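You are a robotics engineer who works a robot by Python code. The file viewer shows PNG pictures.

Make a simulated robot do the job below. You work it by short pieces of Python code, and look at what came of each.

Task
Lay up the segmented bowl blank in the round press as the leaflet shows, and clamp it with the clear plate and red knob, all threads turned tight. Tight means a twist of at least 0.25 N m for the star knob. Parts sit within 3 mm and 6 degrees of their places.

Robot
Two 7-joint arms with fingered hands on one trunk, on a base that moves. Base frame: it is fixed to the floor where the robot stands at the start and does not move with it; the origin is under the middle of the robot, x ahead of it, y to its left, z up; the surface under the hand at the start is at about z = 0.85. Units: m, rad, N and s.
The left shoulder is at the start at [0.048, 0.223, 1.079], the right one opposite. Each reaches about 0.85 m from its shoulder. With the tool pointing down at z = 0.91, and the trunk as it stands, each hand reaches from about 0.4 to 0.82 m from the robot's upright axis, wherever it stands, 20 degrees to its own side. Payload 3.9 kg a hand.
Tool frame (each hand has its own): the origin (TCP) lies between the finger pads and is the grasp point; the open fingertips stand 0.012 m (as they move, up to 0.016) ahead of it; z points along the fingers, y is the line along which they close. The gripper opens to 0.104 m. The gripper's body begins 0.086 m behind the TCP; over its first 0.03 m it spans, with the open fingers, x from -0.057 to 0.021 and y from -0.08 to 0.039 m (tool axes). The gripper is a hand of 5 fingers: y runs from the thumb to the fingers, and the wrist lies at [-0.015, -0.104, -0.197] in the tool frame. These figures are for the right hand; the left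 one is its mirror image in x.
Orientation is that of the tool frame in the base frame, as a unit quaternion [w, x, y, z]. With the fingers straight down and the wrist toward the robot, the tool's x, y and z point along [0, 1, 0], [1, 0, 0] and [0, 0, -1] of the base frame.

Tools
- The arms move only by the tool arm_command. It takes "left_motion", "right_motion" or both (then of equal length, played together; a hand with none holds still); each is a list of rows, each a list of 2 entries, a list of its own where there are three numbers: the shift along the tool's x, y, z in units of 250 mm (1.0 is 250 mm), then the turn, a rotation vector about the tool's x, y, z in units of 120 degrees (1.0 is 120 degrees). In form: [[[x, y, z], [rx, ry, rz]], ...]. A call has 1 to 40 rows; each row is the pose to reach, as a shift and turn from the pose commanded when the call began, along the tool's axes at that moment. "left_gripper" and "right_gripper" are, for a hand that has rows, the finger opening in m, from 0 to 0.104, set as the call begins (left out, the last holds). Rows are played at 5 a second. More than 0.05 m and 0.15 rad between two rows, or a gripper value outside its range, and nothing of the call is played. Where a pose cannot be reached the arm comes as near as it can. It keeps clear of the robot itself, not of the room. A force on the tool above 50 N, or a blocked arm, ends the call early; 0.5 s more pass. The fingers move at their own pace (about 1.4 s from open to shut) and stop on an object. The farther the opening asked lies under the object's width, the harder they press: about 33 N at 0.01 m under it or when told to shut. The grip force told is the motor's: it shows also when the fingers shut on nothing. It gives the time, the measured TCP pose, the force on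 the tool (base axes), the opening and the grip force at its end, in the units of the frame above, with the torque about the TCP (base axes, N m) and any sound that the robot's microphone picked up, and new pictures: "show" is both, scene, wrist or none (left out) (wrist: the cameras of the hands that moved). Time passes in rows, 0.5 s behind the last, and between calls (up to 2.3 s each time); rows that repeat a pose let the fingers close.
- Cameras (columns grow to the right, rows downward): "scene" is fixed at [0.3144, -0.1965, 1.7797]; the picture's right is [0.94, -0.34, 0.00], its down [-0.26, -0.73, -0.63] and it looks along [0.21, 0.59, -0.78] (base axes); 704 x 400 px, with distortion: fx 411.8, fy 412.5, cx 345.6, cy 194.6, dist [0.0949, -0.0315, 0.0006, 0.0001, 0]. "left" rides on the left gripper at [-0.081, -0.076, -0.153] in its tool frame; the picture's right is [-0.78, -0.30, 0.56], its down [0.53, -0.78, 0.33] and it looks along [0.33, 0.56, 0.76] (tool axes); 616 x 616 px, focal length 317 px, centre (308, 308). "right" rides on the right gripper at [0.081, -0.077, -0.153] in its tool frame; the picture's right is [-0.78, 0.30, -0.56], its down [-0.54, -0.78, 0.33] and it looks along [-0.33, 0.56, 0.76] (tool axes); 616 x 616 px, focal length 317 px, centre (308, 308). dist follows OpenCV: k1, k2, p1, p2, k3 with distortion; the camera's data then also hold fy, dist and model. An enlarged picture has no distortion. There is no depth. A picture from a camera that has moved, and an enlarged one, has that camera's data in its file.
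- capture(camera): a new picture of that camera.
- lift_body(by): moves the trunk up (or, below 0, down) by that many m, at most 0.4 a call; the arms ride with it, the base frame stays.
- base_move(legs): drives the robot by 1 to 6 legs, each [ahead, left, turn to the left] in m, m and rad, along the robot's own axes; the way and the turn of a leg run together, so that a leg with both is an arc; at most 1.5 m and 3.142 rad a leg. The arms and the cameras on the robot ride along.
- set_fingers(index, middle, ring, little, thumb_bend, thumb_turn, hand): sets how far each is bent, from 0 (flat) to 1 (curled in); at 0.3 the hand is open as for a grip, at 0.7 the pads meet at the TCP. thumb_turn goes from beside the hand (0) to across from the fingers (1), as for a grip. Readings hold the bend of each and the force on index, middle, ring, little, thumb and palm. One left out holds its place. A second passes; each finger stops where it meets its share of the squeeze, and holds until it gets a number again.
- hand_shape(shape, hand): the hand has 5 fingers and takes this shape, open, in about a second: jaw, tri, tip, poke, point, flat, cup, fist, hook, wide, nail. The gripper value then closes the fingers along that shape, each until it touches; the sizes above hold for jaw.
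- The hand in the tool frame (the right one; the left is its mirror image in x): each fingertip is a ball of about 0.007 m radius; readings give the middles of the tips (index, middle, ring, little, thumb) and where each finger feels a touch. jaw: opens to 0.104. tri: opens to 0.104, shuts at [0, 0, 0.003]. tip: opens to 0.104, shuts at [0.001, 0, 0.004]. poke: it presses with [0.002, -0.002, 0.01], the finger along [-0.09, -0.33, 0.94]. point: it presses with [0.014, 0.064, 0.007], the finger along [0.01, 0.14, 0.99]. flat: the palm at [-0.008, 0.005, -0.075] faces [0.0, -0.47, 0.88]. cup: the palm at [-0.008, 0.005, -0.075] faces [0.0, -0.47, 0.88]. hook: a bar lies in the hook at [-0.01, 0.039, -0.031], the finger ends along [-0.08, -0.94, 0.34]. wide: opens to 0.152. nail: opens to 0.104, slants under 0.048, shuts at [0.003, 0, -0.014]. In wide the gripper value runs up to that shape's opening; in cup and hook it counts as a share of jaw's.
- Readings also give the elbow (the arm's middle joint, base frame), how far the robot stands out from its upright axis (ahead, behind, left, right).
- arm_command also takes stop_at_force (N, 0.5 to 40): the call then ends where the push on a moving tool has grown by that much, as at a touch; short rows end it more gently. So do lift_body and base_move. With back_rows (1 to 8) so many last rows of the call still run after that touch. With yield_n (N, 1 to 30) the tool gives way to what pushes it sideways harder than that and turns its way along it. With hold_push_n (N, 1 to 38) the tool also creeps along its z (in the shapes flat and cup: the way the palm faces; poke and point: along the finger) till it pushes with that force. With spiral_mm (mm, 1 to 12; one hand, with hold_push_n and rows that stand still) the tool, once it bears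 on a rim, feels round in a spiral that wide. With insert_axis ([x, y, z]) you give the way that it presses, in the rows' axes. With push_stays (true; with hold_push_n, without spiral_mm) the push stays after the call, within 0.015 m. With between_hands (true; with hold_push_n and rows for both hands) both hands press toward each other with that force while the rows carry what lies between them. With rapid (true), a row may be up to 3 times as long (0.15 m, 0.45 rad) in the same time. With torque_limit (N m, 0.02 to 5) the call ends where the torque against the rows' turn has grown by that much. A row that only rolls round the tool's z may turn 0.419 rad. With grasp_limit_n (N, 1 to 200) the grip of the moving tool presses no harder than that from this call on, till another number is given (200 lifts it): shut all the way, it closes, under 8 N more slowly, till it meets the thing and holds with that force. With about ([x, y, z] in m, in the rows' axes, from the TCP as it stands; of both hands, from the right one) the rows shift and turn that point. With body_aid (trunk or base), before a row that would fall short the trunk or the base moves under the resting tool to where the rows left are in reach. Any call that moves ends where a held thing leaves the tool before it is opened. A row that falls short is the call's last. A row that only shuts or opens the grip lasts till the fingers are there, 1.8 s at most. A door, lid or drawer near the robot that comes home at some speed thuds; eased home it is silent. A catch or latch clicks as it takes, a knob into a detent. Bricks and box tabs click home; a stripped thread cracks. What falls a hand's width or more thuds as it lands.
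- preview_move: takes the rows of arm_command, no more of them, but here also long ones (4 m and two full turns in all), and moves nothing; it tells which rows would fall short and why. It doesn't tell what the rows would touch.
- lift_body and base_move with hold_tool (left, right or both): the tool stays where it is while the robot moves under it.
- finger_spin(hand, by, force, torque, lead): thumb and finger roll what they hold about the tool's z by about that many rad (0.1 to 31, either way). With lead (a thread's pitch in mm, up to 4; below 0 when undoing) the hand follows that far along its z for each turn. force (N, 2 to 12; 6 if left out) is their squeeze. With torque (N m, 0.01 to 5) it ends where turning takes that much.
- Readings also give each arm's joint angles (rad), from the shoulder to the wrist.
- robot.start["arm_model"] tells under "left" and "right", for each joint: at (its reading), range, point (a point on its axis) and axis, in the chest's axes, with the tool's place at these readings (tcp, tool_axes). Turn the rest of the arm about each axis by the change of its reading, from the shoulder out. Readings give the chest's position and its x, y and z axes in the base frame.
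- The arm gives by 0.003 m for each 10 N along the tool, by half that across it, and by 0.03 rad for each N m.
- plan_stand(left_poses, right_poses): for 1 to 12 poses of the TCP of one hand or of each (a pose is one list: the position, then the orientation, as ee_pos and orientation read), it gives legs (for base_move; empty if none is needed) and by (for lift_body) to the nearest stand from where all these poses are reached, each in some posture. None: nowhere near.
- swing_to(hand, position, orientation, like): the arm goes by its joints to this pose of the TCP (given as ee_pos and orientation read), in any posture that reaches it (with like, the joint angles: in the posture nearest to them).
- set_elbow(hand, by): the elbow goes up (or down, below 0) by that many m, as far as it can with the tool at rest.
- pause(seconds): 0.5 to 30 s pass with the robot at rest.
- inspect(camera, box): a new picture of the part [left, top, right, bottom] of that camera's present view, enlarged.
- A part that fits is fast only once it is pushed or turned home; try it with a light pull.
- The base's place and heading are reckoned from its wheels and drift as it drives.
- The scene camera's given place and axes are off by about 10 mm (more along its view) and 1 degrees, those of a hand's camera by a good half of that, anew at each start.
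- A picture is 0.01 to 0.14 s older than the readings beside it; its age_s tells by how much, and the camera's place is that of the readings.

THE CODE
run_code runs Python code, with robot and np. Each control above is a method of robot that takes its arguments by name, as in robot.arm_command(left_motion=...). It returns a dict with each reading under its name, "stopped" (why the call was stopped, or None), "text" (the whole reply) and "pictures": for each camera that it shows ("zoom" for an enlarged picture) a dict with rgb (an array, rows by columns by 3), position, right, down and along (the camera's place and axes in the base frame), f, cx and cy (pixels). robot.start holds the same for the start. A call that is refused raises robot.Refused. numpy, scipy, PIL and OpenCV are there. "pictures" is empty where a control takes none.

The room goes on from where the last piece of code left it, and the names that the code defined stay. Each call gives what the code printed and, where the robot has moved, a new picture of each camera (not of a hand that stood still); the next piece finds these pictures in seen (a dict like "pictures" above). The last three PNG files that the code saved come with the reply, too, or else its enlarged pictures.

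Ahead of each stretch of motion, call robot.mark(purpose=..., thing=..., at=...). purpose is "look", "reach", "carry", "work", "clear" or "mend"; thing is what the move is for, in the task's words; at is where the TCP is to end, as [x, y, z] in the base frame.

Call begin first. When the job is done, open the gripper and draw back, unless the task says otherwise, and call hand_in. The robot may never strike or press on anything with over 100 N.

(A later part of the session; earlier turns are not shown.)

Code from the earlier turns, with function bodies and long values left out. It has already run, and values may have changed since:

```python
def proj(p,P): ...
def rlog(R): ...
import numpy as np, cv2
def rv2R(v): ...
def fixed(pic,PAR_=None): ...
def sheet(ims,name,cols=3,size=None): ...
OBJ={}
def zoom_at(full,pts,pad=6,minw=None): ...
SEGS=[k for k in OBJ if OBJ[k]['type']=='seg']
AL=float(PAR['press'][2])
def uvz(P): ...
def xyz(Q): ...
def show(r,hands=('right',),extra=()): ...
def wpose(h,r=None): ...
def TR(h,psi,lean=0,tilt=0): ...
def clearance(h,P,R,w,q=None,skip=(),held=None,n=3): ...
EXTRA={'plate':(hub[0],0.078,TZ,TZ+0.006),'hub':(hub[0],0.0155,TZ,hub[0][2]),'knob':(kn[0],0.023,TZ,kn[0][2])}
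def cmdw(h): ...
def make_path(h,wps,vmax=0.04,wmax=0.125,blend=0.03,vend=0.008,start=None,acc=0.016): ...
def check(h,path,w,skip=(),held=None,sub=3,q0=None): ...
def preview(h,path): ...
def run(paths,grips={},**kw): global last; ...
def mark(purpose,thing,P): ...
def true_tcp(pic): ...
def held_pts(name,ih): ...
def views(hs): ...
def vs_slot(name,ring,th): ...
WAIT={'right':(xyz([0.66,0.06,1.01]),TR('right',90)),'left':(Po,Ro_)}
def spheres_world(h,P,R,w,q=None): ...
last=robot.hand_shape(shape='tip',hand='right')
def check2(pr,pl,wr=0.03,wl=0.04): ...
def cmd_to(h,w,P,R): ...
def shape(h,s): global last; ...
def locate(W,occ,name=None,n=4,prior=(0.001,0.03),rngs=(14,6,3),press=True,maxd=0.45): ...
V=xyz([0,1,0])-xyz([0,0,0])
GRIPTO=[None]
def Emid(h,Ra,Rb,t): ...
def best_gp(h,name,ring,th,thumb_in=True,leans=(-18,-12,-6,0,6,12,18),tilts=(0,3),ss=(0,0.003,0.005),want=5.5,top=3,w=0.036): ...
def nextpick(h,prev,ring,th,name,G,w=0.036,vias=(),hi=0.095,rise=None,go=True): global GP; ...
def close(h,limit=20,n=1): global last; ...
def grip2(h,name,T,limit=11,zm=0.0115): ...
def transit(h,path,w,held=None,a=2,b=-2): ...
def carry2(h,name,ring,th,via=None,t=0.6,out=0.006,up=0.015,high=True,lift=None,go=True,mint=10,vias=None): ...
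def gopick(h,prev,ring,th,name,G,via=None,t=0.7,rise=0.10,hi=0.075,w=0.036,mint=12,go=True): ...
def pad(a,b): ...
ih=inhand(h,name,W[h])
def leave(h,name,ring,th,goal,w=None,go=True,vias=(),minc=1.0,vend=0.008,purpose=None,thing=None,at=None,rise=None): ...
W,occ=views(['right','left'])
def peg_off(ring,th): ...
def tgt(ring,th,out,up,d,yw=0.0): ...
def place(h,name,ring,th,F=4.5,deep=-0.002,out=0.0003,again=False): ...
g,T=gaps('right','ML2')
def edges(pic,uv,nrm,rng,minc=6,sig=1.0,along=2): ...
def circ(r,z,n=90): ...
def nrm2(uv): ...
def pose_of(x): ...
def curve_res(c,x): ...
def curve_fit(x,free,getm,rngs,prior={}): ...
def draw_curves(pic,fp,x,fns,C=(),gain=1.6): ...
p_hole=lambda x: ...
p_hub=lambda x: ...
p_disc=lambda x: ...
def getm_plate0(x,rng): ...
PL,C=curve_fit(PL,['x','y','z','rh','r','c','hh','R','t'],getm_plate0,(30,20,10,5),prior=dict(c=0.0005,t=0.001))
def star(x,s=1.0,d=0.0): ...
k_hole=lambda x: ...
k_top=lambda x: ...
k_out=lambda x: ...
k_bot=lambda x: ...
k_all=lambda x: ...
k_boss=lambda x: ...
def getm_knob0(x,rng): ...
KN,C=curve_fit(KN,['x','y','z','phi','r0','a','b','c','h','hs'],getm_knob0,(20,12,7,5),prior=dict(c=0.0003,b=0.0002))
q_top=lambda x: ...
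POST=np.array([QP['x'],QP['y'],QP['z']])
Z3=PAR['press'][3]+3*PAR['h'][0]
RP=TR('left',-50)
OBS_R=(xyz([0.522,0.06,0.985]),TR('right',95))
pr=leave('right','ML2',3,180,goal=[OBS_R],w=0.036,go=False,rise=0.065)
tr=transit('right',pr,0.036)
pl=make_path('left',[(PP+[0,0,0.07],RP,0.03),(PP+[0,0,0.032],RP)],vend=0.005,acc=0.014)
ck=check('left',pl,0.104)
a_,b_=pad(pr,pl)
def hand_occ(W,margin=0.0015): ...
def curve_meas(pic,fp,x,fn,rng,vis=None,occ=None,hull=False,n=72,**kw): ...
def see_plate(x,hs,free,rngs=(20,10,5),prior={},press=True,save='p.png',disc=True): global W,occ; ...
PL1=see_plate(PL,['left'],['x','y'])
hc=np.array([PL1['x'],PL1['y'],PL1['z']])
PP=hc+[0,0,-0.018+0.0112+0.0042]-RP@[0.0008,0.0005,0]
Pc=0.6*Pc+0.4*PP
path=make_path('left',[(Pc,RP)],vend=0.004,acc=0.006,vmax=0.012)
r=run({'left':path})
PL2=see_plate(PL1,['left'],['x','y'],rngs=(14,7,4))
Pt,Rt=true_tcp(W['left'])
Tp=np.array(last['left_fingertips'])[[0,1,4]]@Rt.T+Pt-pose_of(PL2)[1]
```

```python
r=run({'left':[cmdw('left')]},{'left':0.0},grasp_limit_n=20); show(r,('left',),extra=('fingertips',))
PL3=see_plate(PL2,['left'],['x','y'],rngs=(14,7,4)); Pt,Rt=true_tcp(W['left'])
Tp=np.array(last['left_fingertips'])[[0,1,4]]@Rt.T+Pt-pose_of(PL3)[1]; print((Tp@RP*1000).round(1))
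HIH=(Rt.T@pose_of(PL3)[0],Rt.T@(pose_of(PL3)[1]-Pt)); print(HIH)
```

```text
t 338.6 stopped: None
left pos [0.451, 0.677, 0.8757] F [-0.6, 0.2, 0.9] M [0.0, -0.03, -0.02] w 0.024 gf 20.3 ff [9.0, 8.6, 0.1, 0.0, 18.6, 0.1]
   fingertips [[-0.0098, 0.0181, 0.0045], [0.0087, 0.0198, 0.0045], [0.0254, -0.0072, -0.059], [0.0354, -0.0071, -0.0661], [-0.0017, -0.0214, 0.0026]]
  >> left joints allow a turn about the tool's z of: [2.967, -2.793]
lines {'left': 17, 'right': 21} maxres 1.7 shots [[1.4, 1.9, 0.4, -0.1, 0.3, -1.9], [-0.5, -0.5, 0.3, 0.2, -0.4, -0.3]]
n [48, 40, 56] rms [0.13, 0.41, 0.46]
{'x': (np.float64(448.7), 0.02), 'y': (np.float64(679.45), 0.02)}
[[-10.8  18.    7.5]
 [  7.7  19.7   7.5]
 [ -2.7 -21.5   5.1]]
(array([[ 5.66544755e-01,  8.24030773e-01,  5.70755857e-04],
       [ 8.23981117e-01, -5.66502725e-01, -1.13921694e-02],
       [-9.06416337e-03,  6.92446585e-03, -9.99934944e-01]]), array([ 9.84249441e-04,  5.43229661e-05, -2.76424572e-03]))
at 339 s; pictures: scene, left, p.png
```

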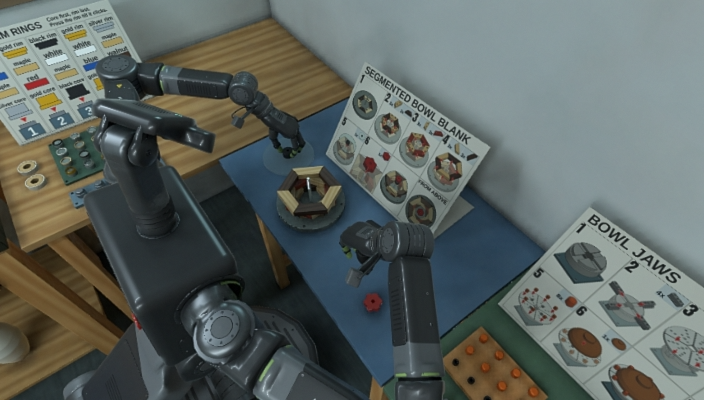

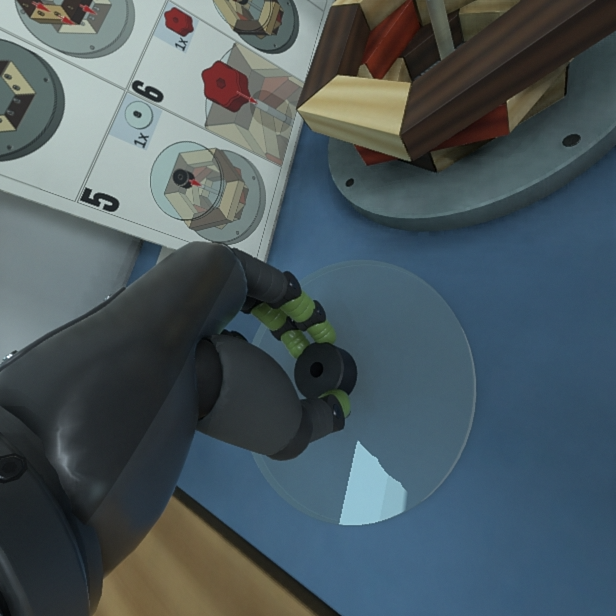

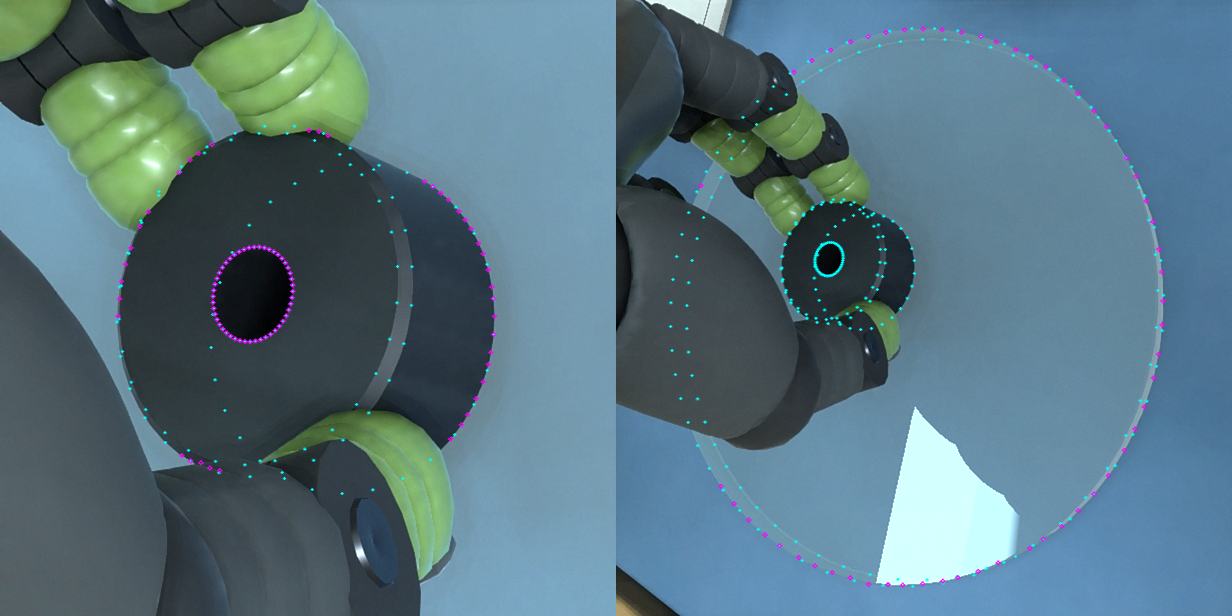

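```python
hp=held_pts('ML2',ih); print(type(hp),np.shape(hp))
EX0=dict(EXTRA); EXTRA.pop('plate'); EXTRA.pop('hub')
ptsl=np.vstack([circ(0.078,-0.026,48),circ(0.06,-0.026,36),circ(0.04,-0.026,24),circ(0.02,-0.026,12),circ(0.006,-0.026,6),circ(0.078,-0.018,48)])@HIH[0].T+HIH[1]
heldp=ptsl if np.shape(hp)[-1]==3 else np.c_[ptsl,np.zeros(len(ptsl))]
P0,R0_=cmdw('left'); off=P0-pose_of(PL3)[1]
Ph=np.r_[POST[:2],POST[2]+0.026+0.007]+off
path=make_path('left',[(P0+[0,0,0.125],R0_,0.05),(Ph+[0,0,0.012],R0_,0.012),(Ph,R0_)],vend=0.004,acc=0.009,vmax=0.03)
print(len(path),[tuple(uvz(P).round(3).tolist()) for P,R in path])
print([clearance('left',P,R,0.03,None,('table','held-table'),heldp,n=1)[0] for P,R in path]); print(preview('left',path+[(Ph-[0,0,0.05],R0_)]), check2([cmdw('right')]*len(path),path)[:4])
```

```text
<class 'numpy.ndarray'> (80, 3)
14 [(0.613, 0.533, 0.884), (0.613, 0.533, 0.901), (0.613, 0.533, 0.927), (0.612, 0.533, 0.957), (0.61, 0.521, 0.982), (0.605, 0.497, 0.997), (0.598, 0.469, 1.002), (0.592, 0.441, 1.003), (0.586, 0.412, 1.004), (0.58, 0.384, 1.005), (0.575, 0.361, 1.005), (0.571, 0.345, 1.005), (0.57, 0.338, 0.998), (0.57, 0.338, 0.994)]
[(24.5, 'held-press'), (26.1, 'held-press'), (22.4, 'held-WL2'), (25.1, 'held-WL2'), (40.2, 'held-WL2'), (51.6, 'held-ML3'), (53.3, 'held-post'), (27.8, 'held-post'), (17.8, 'held-post'), (18.4, 'held-post'), (18.8, 'held-post'), (18.5, 'held-post'), (11.2, 'held-post'), (7.4, 'held-post')]
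every row is in reach ('arms', np.float64(0.193), 'chest', np.float64(0.1))
at 339 s; pictures: scene
```

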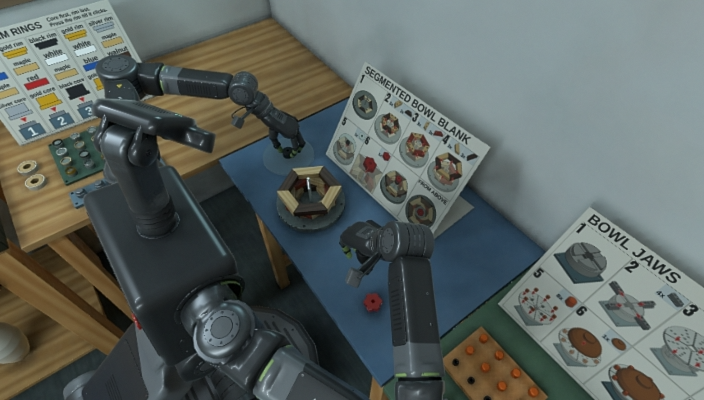

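```python
mark('carry','clear plate',np.r_[POST[:2],Z3+0.026]+off); r=run({'left':path}); show(r,('left',),extra=('fingertips',))
def guess(h,x,IH):
    P,R=wpose(h) if False else cmdw(h); t=P+R@IH[1]; n=(R@IH[0])[:,2]; return dict(x,x=t[0],y=t[1],z=t[2],rx=-n[1],ry=n[0])
PL4=see_plate(dict(PL3,x=POST[0],y=POST[1],z=POST[2]+0.033),['left','right'],['x','y','z','rx','ry'],rngs=(30,18,10,5),prior=dict(rx=0.02,ry=0.02))
def bore(x,zl=None):
    R,t=pose_of(x); b=t+R@[0,0,-0.026]; print('bore bottom - post top',((b-POST)*1000).round(2),'top',((t-POST)[:2]*1000).round(2),'tilt deg',np.degrees([x['rx'],x['ry']]).round(2)); return b
b=bore(PL4)
```

```text
t 342.6 stopped: None
left pos [0.4597, 0.479, 0.9928] F [-0.7, 0.1, -3.4] M [0.01, 0.01, 0.0] w 0.0229 gf 20.1 ff [9.1, 9.3, 0.0, 0.0, 18.4, 0.0]
   fingertips [[-0.0098, 0.0181, 0.0045], [0.0108, 0.0201, 0.0045], [0.0251, -0.0032, -0.0665], [0.0361, -0.0061, -0.0697], [-0.0002, -0.0213, 0.0034]]
  >> left joints allow a turn about the tool's z of: [3.491, -3.142]
lines {'left': 18, 'right': 22} maxres 1.7 shots [[-2.2, -0.8, -0.2, 0.3, -0.9, -1.8], [-1.5, -1.2, -1.1, 0.9, -0.2, -0.8]]
n [48, 32, 55, 48, 51, 38] rms [0.29, 0.33, 1.24, 0.24, 0.21, 0.46]
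{'x': (np.float64(461.02), 0.02), 'y': (np.float64(480.74), 0.02), 'z': (np.float64(993.08), 0.03), 'rx': (np.float64(-5.77), 1.19), 'ry': (np.float64(13.59), 1.16)}
bore bottom - post top [1.16 0.53 4.08] top [1.51 0.68] tilt deg [-0.33  0.78]
at 343 s; pictures: scene, left, p.png
```

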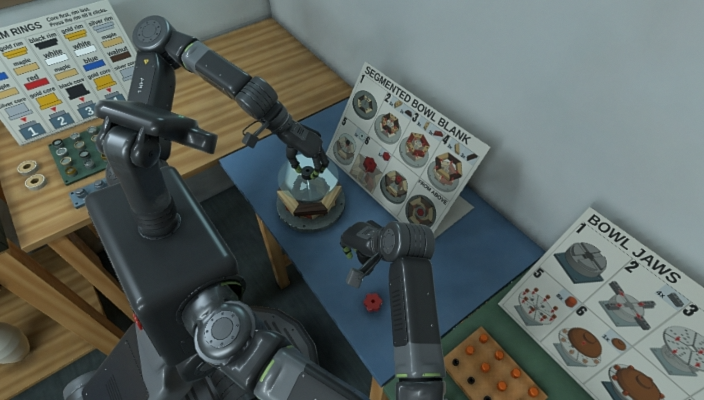

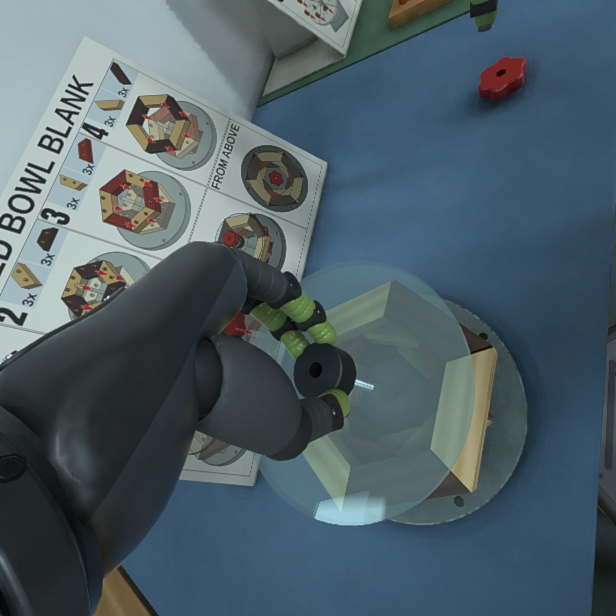

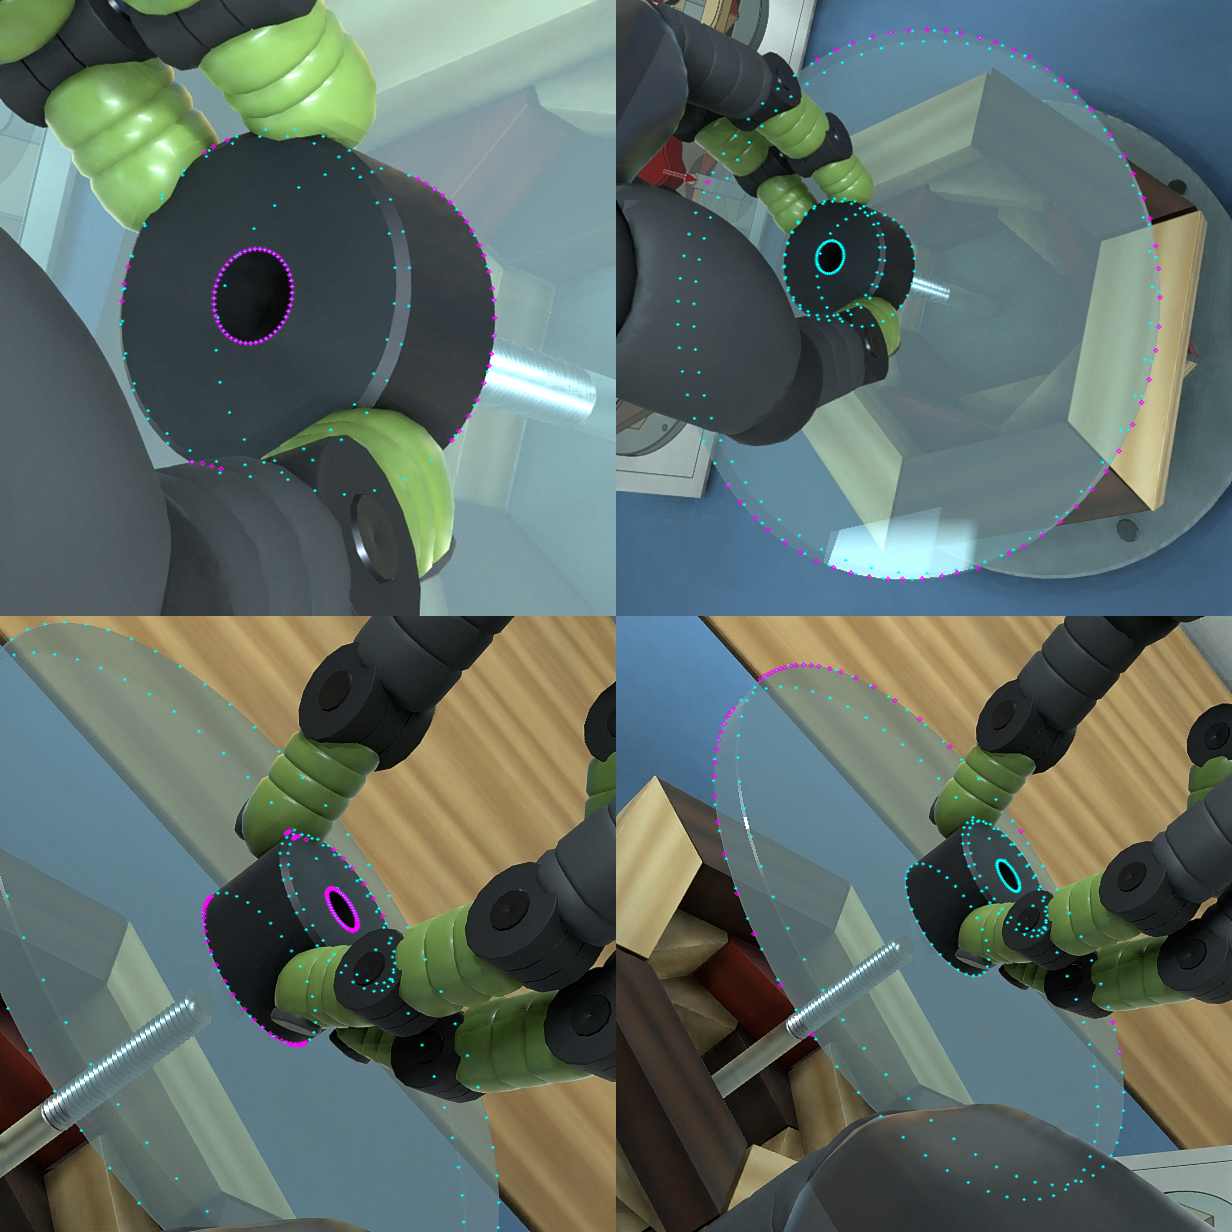

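```python
P0,R0_=cmdw('left'); Rp_,tp_=pose_of(PL4); Q=rv2R(-0.8*np.array([PL4['rx'],PL4['ry'],0]))
def plate_cmd(dz): # bore bottom on the post's axis, dz above the post's top
    return np.r_[POST[:2],POST[2]+dz]+Q@(P0-b), Q@R0_
dzs=[0.003,0.002,0.0005,-0.0015,-0.004,-0.008,-0.0125,-0.017,-0.0215,-0.026,-0.0305,-0.0345,-0.0375,-0.040,-0.0418,-0.043]
path=[plate_cmd(d) for d in dzs]
r=run({'left':path},stop_at_force=7); show(r,('left',),extra=('fingertips',))
P1,_=cmdw('left'); zg=PL4['z']+(np.array(r['left_ee_pos'])[2]-0.9928)
PL5=see_plate(dict(PL4,x=POST[0],y=POST[1],z=zg,rx=0,ry=0),['left','right'],['x','y','z','rx','ry'],rngs=(24,14,8,5),prior=dict(rx=0.02,ry=0.02)); b5=bore(PL5); print('plate bottom - ring top',(b5[2]-Z3)*1000)
```

```text
t 346.0 stopped: None
left pos [0.4602, 0.4766, 0.9479] F [-0.2, 0.5, 3.6] M [-0.01, 0.0, 0.0] w 0.0225 gf 19.6 ff [11.1, 11.0, 0.0, 0.0, 19.4, 0.1]
   fingertips [[-0.0098, 0.0181, 0.0045], [0.0078, 0.0207, 0.0046], [0.0251, -0.0032, -0.0665], [0.0361, -0.0061, -0.0697], [-0.0004, -0.0212, 0.0034]]
  >> left joints allow a turn about the tool's z of: [3.665, -2.967]
lines {'left': 14, 'right': 18} maxres 2.1 shots [[0.3, -0.2, -1.6, -0.3, 0.2, -1.6], [-1.6, -0.4, 0.2, 0.4, -0.8, -1.0]]
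n [39, 31, 50, 40, 34, 33] rms [2.33, 0.12, 1.41, 1.42, 0.41, 0.43]
{'x': (np.float64(459.31), 0.04), 'y': (np.float64(479.67), 0.04), 'z': (np.float64(948.56), 0.05), 'rx': (np.float64(-4.1), 1.22), 'ry': (np.float64(0.71), 1.67)}
bore bottom - post top [ -0.22  -0.51 -40.44] top [-0.2 -0.4] tilt deg [-0.23  0.04]
plate bottom - ring top 0.24596655873776463
at 346 s; pictures: scene, left, p.png
```

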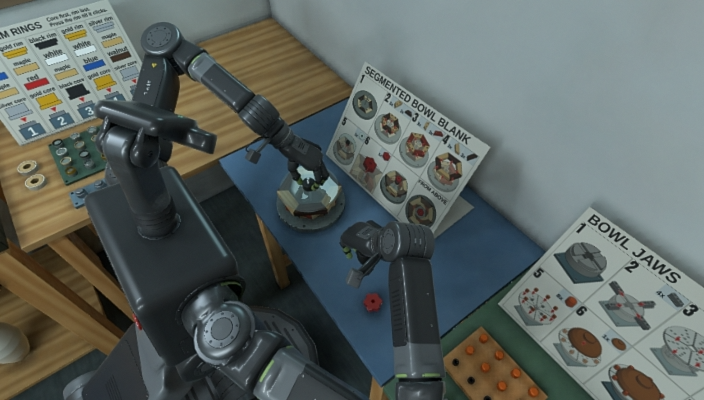

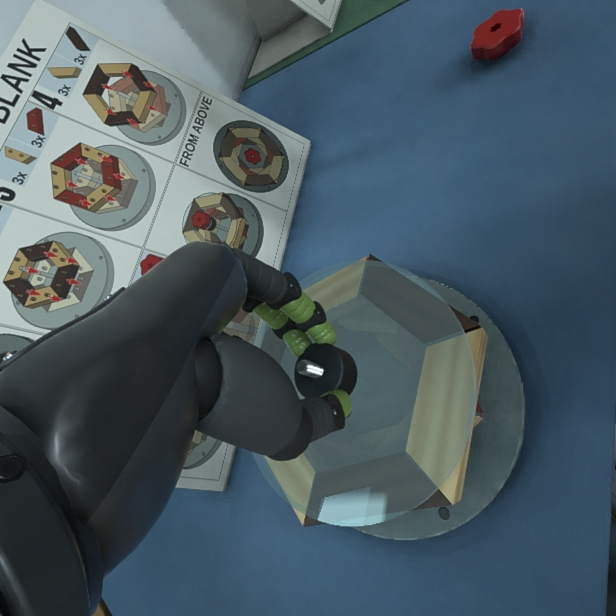

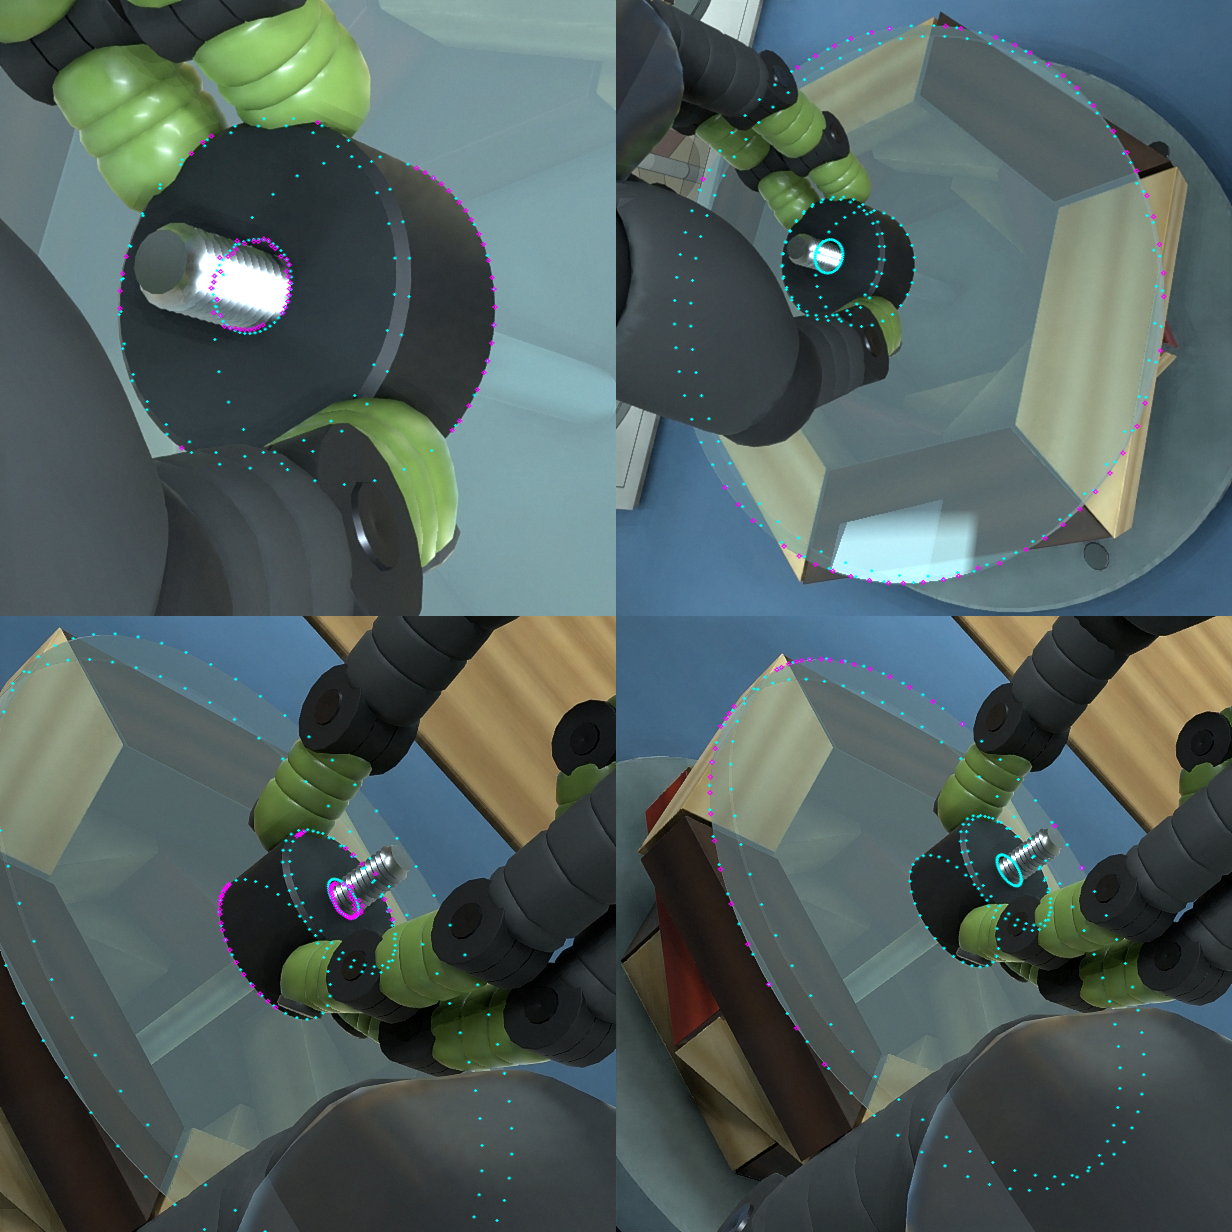

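```python
mark('clear','clear plate',WAIT['left'][0])
r=run({'left':[cmdw('left')]},{'left':0.048}); show(r,('left',),extra=('fingertips',))
if r['left_grip_width']<0.042:
    r=run({'left':[cmdw('left')]*2}); show(r,('left',),extra=('fingertips',))
W,occ=views(['left','right']); Zs,Ms,_,_=locate(W,occ,None)
Pt,Rt=true_tcp(W['left']); Tp=np.array(last['left_fingertips'])[[0,1,4]]@Rt.T+Pt-pose_of(PL5)[1]; print(np.linalg.norm(Tp[:,:2],axis=1),Tp[:,2])
hc=np.r_[POST[:2],Z3+0.026]; EXTRA['plate']=(hc,0.078,Z3,Z3+0.008); EXTRA['hub']=(hc,0.017,Z3,hc[2])
def see_knob(x,hs,free,rngs=(16,8,4),prior={},save='k.png',loc=True):
    global W,occ
    if loc: W,occ=views(['left','right']); locate(W,occ,None)
    oc=hand_occ(W); R,t=pose_of(x); Z=[]
    for h in hs:
        z=zoom_at(W[h],np.vstack([k_all(x)[::20]*[1.2,1.2,1],k_boss(x)[::6]])@R.T+t)
        if z is not None: Z.append((z,fixed(z)))
    def gm(x,rng):
        C=[]
        for z,fp in Z:
            C+=[curve_meas(z,fp,x,k_hole,max(3,rng*0.7),occ=oc,minc=5),curve_meas(z,fp,x,k_all,rng,hull=True,n=120,occ=oc)]
            if rng<6: C+=[curve_meas(z,fp,x,k_top,3,minc=3,occ=oc)]
        return C
    x,C=curve_fit(x,free,gm,rngs,prior)
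    sheet([draw_curves(z,fp,x,[k_hole,k_top,k_bot,k_boss],C) for z,fp in Z],save,2,size=616)
    return x
KN1=see_knob(KN,['right','left'],['x','y','phi'],loc=False)
```

```text
t 348.6 stopped: None
left pos [0.4602, 0.4767, 0.9481] F [-0.1, -0.4, 0.1] M [0.02, -0.02, 0.01] w 0.047 gf 0.2 ff [0.0, 0.0, 0.1, 0.1, 0.1, 0.1]
   fingertips [[-0.0083, 0.0316, 0.0043], [0.0088, 0.0321, 0.0037], [0.0252, -0.0067, -0.0557], [0.0358, -0.0075, -0.062], [0.0006, -0.0314, 0.003]]
  >> left joints allow a turn about the tool's z of: [3.665, -2.967]
lines {'left': 14, 'right': 19} maxres 2.1 shots [[0.2, -0.8, -1.1, 0.1, 0.1, -0.6], [-1.8, -0.2, 0.3, 0.5, -0.7, -0.8]]
[0.03280367 0.03264868 0.03169227] [-0.0058875  -0.00508757 -0.00424809]
n [47, 120, 100, 31, 99, 73] rms [0.25, 0.34, 0.29, 2.0, 3.54, 1.79]
{'x': (np.float64(506.81), 0.01), 'y': (np.float64(147.95), 0.01), 'phi': (np.float64(773.04), 1.76)}
at 349 s; pictures: scene, left, k.png
```

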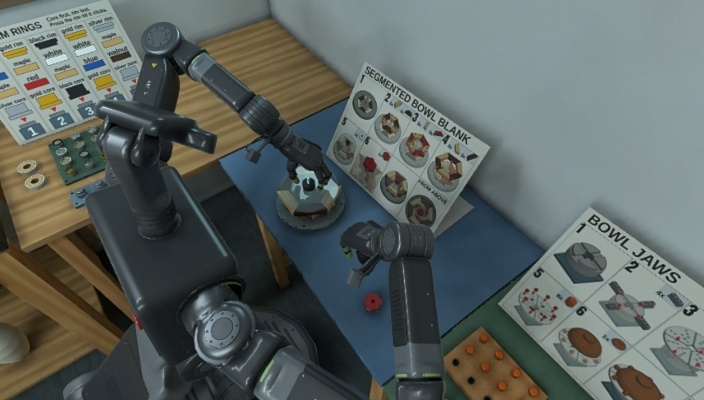

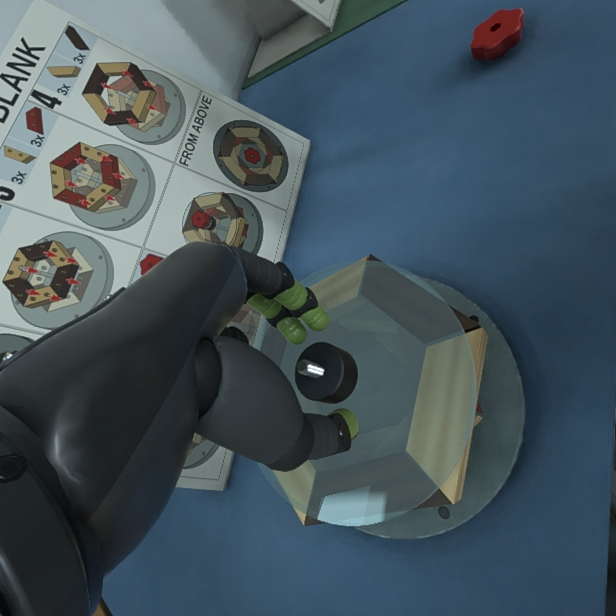

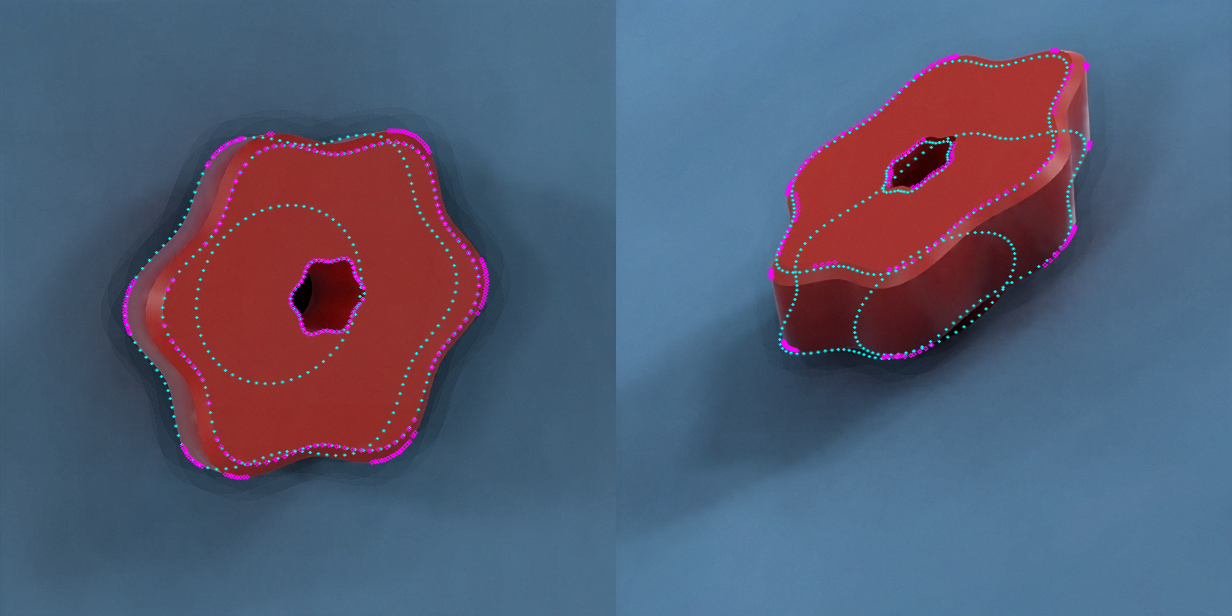

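```python
kc=np.array([KN1['x'],KN1['y'],KN1['z']]); psiK=np.degrees(KN1['phi']-AL)+30
RK=TR('right',psiK); PK=kc+[0,0,-0.003]+RK@[0,0.0007,0]
P0,R0_=cmdw('left')
pl=make_path('left',[(P0+[0,0,0.055],R0_,0.02),WAIT['left']],vend=0.008,acc=0.013)
pr=make_path('right',[(PK+[0,0,0.06],RK,0.025),(PK+[0,0,0.028],RK)],vend=0.005,acc=0.014)
print(len(pl),len(pr),check('left',pl,0.048),check('right',pr+[(PK,RK)],0.054),preview('left',pl),preview('right',pr+[(PK,RK)]))
a_,b_=pad(pr,pl); c2=check2(a_,b_); print(c2[:6]); assert c2[1]>0.03
mark('reach','red star knob',PK); r=run({'right':a_,'left':b_},{'right':0.054,'left':0.048}); show(r,('right','left'),extra=('joint angles','fingertips'))
KN2=see_knob(KN1,['right'],['x','y','phi']); Pt,Rt=true_tcp(W['right']); print((Pt-cmdw('right')[0])*1000)
```

```text
11 9 ([(6.7, 'hub', 0), (10.4, 'plate', 0), (19.7, 'post', 0), (23.4, 'ML1', 0), (25.6, 'WL2', 0)], 'ikfail 0', array([ 2.04,  1.08, -1.71,  1.32,  2.32, -1.59, -1.26])) ([(4.7, 'knob', 9), (6.8, 'table', 9), (107.9, 'R3', 9), (121.2, 'ML1', 0), (155.4, 'W3', 0)], 'ikfail 0', array([ 1.63,  1.54, -1.58,  2.36,  1.66, -0.89, -0.25])) every row is in reach every row is in reach
('arms', np.float64(0.202), 'chest', np.float64(0.098), 'ikfail', 0)
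t 351.2 stopped: None
right pos [0.5064, 0.148, 0.8944] F [-0.9, -0.1, 0.0] M [0.01, -0.03, 0.0] w 0.0517 gf 0.2 ff [0.1, 0.1, 0.0, 0.0, 0.0, 0.0]
   joint angles [1.644, 1.557, -1.485, 2.372, 1.733, -0.96, -0.236]
   fingertips [[0.0, 0.0342, 0.0045], [-0.0082, -0.0028, -0.0472], [-0.0251, -0.0066, -0.0553], [-0.0375, -0.0084, -0.0621], [0.0006, -0.0344, 0.0035]]
left pos [0.4899, 0.7581, 1.0116] F [0.9, -1.1, -0.1] M [-0.03, -0.02, 0.01] w 0.0468 gf 0.1 ff [0.0, 0.0, 0.0, 0.0, 0.0, 0.1]
   joint angles [2.03, 1.068, -1.67, 1.319, 2.293, -1.609, -1.241]
   fingertips [[-0.0083, 0.0316, 0.0043], [0.0088, 0.0321, 0.0037], [0.0252, -0.0067, -0.0557], [0.0358, -0.0075, -0.062], [0.0006, -0.0314, 0.003]]
  >> left joints allow a turn about the tool's z of: [1.222, -4.189]
  >> right joints allow a turn about the tool's z of: [0.349, -3.316]
lines {'left': 20, 'right': 13} maxres 3.1 shots [[0.4, 0.6, 0.0, 0.5, -1.3, -0.4], [-0.6, 0.6, -2.1, 0.6, 0.9, 0.9]]
n [48, 96, 92] rms [0.13, 0.53, 0.15]
{'x': (np.float64(506.13), 0.01), 'y': (np.float64(147.81), 0.01), 'phi': (np.float64(771.68), 1.77)}
[-2.19799173 -0.38118591 -1.71356412]
at 351 s; pictures: scene, right, left, k.png
```

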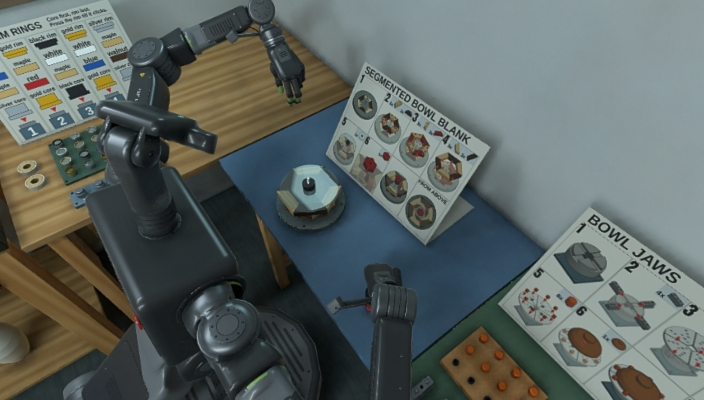

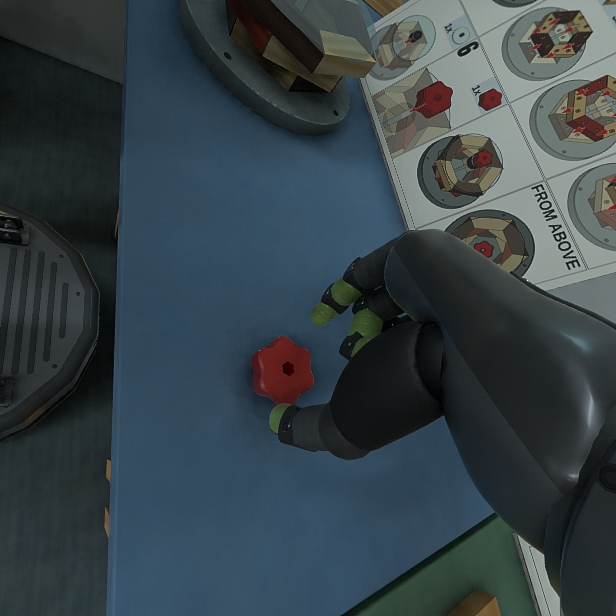

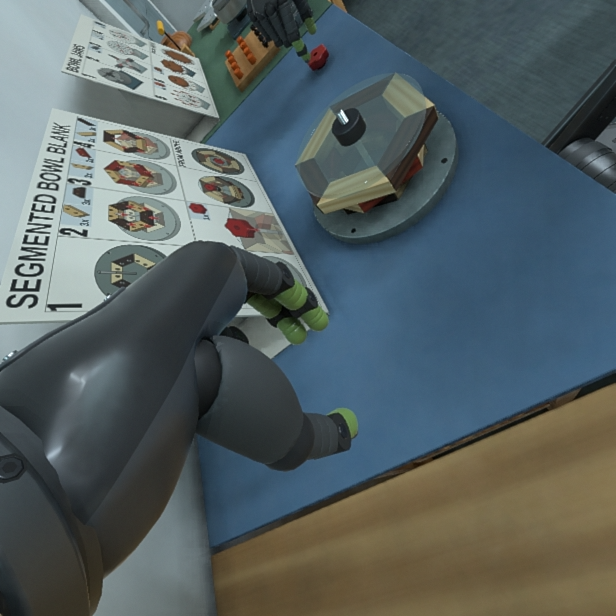

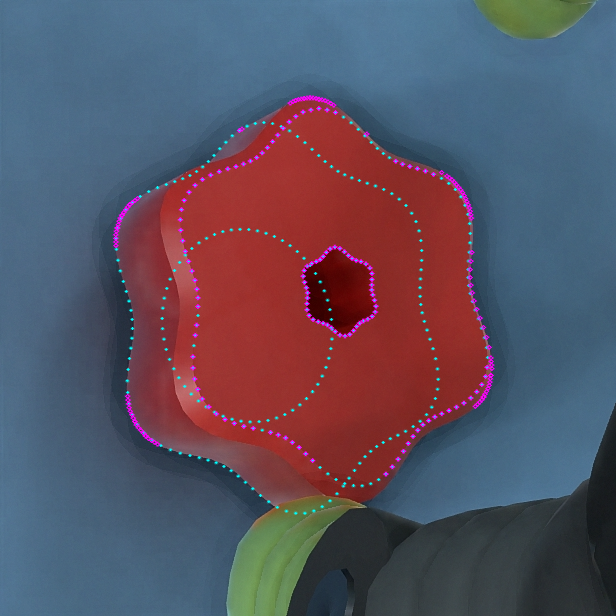

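```python
kc=np.array([KN2['x'],KN2['y'],KN2['z']]); PK=kc+[0,0,-0.003]+RK@[0,0.0003,0]
Pc,Rc=cmd_to('right',W['right'],PK,RK); Pc=0.55*Pc+0.45*PK
path=make_path('right',[(Pc,RK)],vend=0.004,acc=0.006,vmax=0.012); r=run({'right':path}); show(r,('right',))
KN3=see_knob(KN2,['right'],['x','y','phi'],rngs=(20,10,4)); Pt,Rt=true_tcp(W['right'])
Tp=np.array(last['right_fingertips'])[[0,4]]@Rt.T+Pt-pose_of(KN3)[1]; print((Tp@RK*1000).round(1),np.degrees(rlog(Rt@RK.T)).round(2))
```

```text
t 352.5 stopped: None
right pos [0.5053, 0.1476, 0.8682] F [1.3, -0.2, -0.5] M [-0.04, 0.02, -0.02] w 0.0517 gf 0.0 ff [0.1, 0.1, 0.0, 0.0, 0.1, 0.1]
  >> right joints allow a turn about the tool's z of: [0.349, -3.316]
lines {'left': 22, 'right': 1} maxres 2.5 shots [[1.5, 1.0, 0.7, 0.5, -0.9, -1.1], [-0.6, 0.2, -0.4, 0.1, -0.1, -0.1]]
n [48, 101, 76] rms [0.44, 1.28, 0.47]
{'x': (np.float64(506.71), 0.02), 'y': (np.float64(147.12), 0.02), 'phi': (np.float64(776.32), 2.49)}
[[  1.2  33.5   6.9]
 [  2.5 -35.    5.9]] [ 0.01  0.   -0.65]
at 352 s; pictures: scene, right, k.png
```

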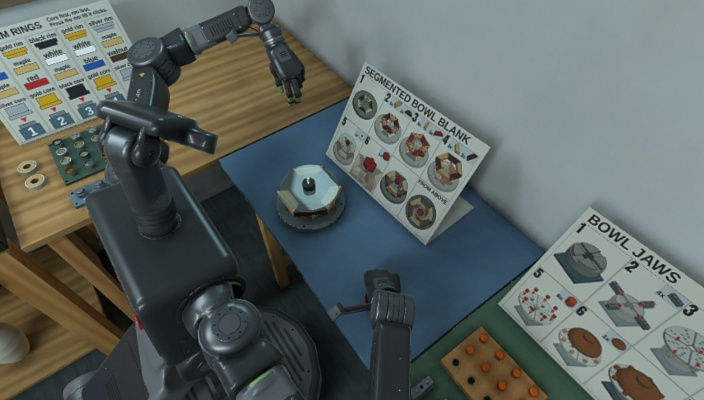

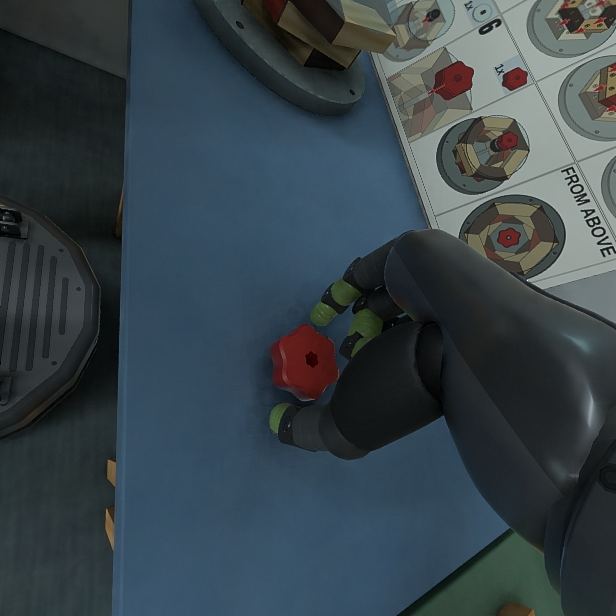

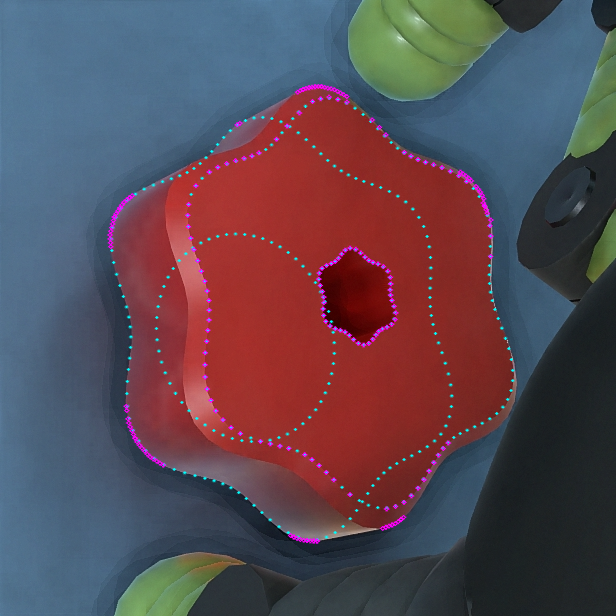

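```python
KN3=see_knob(KN3,['right'],['x','y','z','phi'],rngs=(8,4,3),loc=False); Pt,Rt=true_tcp(W['right'])
Tp=(np.array(last['right_fingertips'])[[0,4]]@Rt.T+Pt-pose_of(KN3)[1])@RK; print((Tp*1000).round(1))
adj=np.array([-Tp[:,0].mean(),-Tp[:,1].mean(),0.0068-Tp[:,2].mean()]); adj[np.abs(adj)<0.0007]=0; print(adj)
P0,R0_=cmdw('right'); GRIPTO[0]=(P0+RK@adj*0.9,R0_); r=close('right',9); show(r,('right',),extra=('fingertips',))
KN4=see_knob(KN3,['right'],['x','y','z','phi','rx','ry'],rngs=(24,12,6,3),prior=dict(rx=0.01,ry=0.01)); Pt,Rt=true_tcp(W['right'])
KIH=(Rt.T@pose_of(KN4)[0],Rt.T@(pose_of(KN4)[1]-Pt)); print(KIH)
print(((np.array(last['right_fingertips'])[[0,4]]-KIH[1])*1000).round(1))
```

```text
n [48, 101, 75] rms [0.1, 0.24, 0.33]
{'x': (np.float64(506.22), 0.04), 'y': (np.float64(146.82), 0.03), 'z': (np.float64(872.91), 0.07), 'phi': (np.float64(771.84), 1.8)}
[[  0.8  34.    7.7]
 [  2.1 -34.6   6.7]]
[-0.00144734  0.          0.        ]
t 353.6 stopped: None
right pos [0.5062, 0.1475, 0.8685] F [0.9, -0.2, 0.6] M [0.0, -0.01, 0.02] w 0.0376 gf 9.2 ff [6.1, 0.1, 0.0, 0.0, 5.9, 0.1]
   fingertips [[-0.0004, 0.0258, 0.0035], [-0.0079, -0.003, -0.049], [-0.0239, -0.0068, -0.0567], [-0.0361, -0.0076, -0.0626], [-0.0007, -0.026, 0.0028]]
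  >> right joints allow a turn about the tool's z of: [0.349, -3.316]
lines {'left': 21, 'right': 1} maxres 2.0 shots [[1.4, 1.0, 0.6, 0.3, -0.8, -1.0], [-0.9, 0.2, -0.6, 0.2, -0.2, -0.3]]
n [48, 77, 91] rms [0.13, 0.36, 0.26]
{'x': (np.float64(506.42), 0.06), 'y': (np.float64(148.13), 0.04), 'z': (np.float64(873.14), 0.11), 'phi': (np.float64(796.27), 2.02), 'rx': (np.float64(-5.89), 2.05), 'ry': (np.float64(6.08), 1.96)}
(array([[-4.69862558e-01,  8.82732899e-01, -3.43607011e-03],
       [ 8.82712015e-01,  4.69875087e-01,  6.07464861e-03],
       [ 6.97681592e-03, -1.78810439e-04, -9.99975646e-01]]), array([-0.00077689,  0.00072195, -0.00337277]))
[[  0.4  25.1   6.9]
 [  0.1 -26.7   6.2]]
at 354 s; pictures: scene, right, k.png
```

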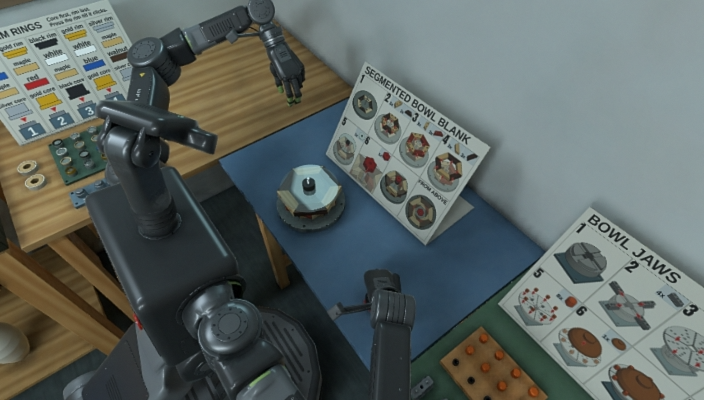

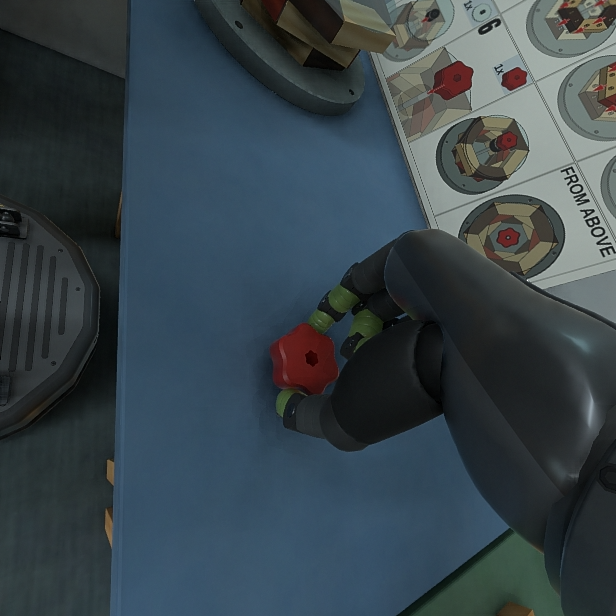

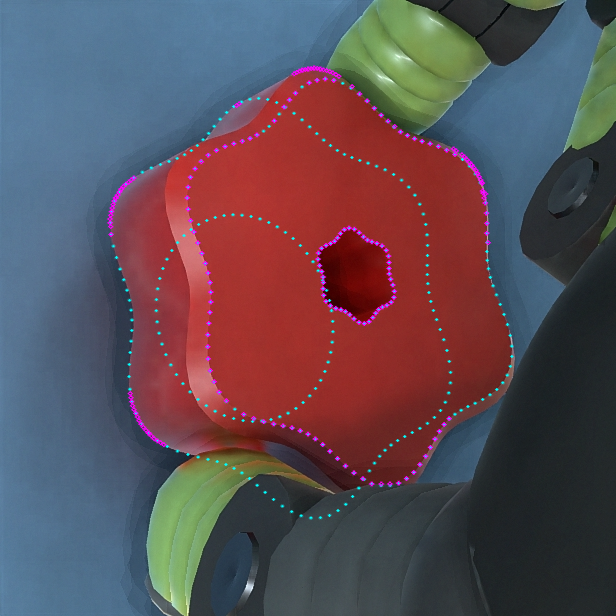

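```python
EXTRA.pop('knob'); KN4['H']=0.0202
heldk=np.vstack([circ(0.022,-0.013,24),circ(0.011,-0.0202,12),circ(0.004,-0.0202,6)])@KIH[0].T+KIH[1]
P0,R0_=cmdw('right'); offk=R0_@(-KIH[1])
Ph=np.r_[POST[:2],POST[2]+0.0202+0.007]+offk
path=make_path('right',[(P0+[0,0,0.06],R0_,0.03),(Ph+[0,0,0.018]-0.07*V,R0_,0.04),(Ph+[0,0,0.014],R0_,0.012),(Ph,R0_)],vend=0.004,acc=0.011,vmax=0.036)
cl=[clearance('right',P,R,0.04,None,('table','held-table'),heldk,n=1)[0] for P,R in path]; pv=preview('right',path+[(Ph-[0,0,0.025],R0_)]); c2=check2(path,[cmdw('left')]*len(path))
print(len(path),cl,pv,c2[:6]); assert min(c[0] for c in cl)>5 and pv.startswith('every') and c2[1]>0.03
mark('carry','red star knob',Ph-[0,0,0.007]); r=run({'right':path}); show(r,('right',),extra=('fingertips','joint angles'))
KN5=see_knob(dict(KN4,x=POST[0],y=POST[1],z=POST[2]+0.0272,rx=0,ry=0),['right','left'],['x','y','z','phi','rx','ry'],rngs=(30,16,8,4),prior=dict(rx=0.02,ry=0.02))
def kbore(x):
    R,t=pose_of(x); b=t+R@[0,0,-0.0202]; print('knob bottom - post top',((b-POST)*1000).round(2),'top',((t-POST)[:2]*1000).round(2),'tilt deg',np.degrees([x['rx'],x['ry']]).round(2),'phi',round(np.degrees(x['phi']),1),'gap to hub',round((b[2]-Z3-0.026)*1000,2)); return b
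b=kbore(KN5)
```

```text
15 [(111.8, 'R3'), (115.8, 'R3'), (116.4, 'R3'), (104.9, 'held-R3'), (92.9, 'held-R3'), (84.3, 'held-R3'), (70.0, 'held-ML1'), (58.1, 'held-ML1'), (52.8, 'plate'), (51.7, 'held-plate'), (38.9, 'post'), (24.5, 'held-post'), (20.0, 'held-post'), (10.5, 'held-post'), (6.6, 'held-post')] every row is in reach ('arms', np.float64(0.183), 'chest', np.float64(0.086), 'ikfail', 0)
t 357.7 stopped: None
right pos [0.4612, 0.4804, 0.9873] F [0.1, 0.3, 0.2] M [0.03, 0.0, -0.01] w 0.0366 gf 8.9 ff [9.1, 0.1, 0.1, 0.0, 8.9, 0.1]
   fingertips [[-0.0004, 0.0258, 0.0035], [-0.0079, -0.0016, -0.0582], [-0.0246, -0.0053, -0.0651], [-0.0369, -0.0052, -0.0691], [-0.0007, -0.026, 0.0028]]
   joint angles [1.922, 0.351, -1.475, 2.007, 1.412, -1.136, 0.75]
  >> right joints allow a turn about the tool's z of: [2.618, -2.967]
lines {'left': 20, 'right': 17} maxres 1.3 shots [[1.5, 0.4, 0.1, -0.0, -0.6, -0.8], [-0.6, -0.2, 0.5, -0.1, -0.2, -0.8]]
n [47, 76, 82, 19, 63, 55] rms [1.19, 0.8, 0.59, 0.78, 0.74, 0.49]
{'x': (np.float64(461.44), 0.02), 'y': (np.float64(479.95), 0.02), 'z': (np.float64(989.46), 0.03), 'phi': (np.float64(792.45), 2.35), 'rx': (np.float64(-4.4), 1.94), 'ry': (np.float64(5.06), 2.14)}
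knob bottom - post top [ 1.83 -0.2   6.26] top [ 1.93 -0.11] tilt deg [-0.25  0.29] phi 45.4 gap to hub 20.95
at 358 s; pictures: scene, right, k.png
```

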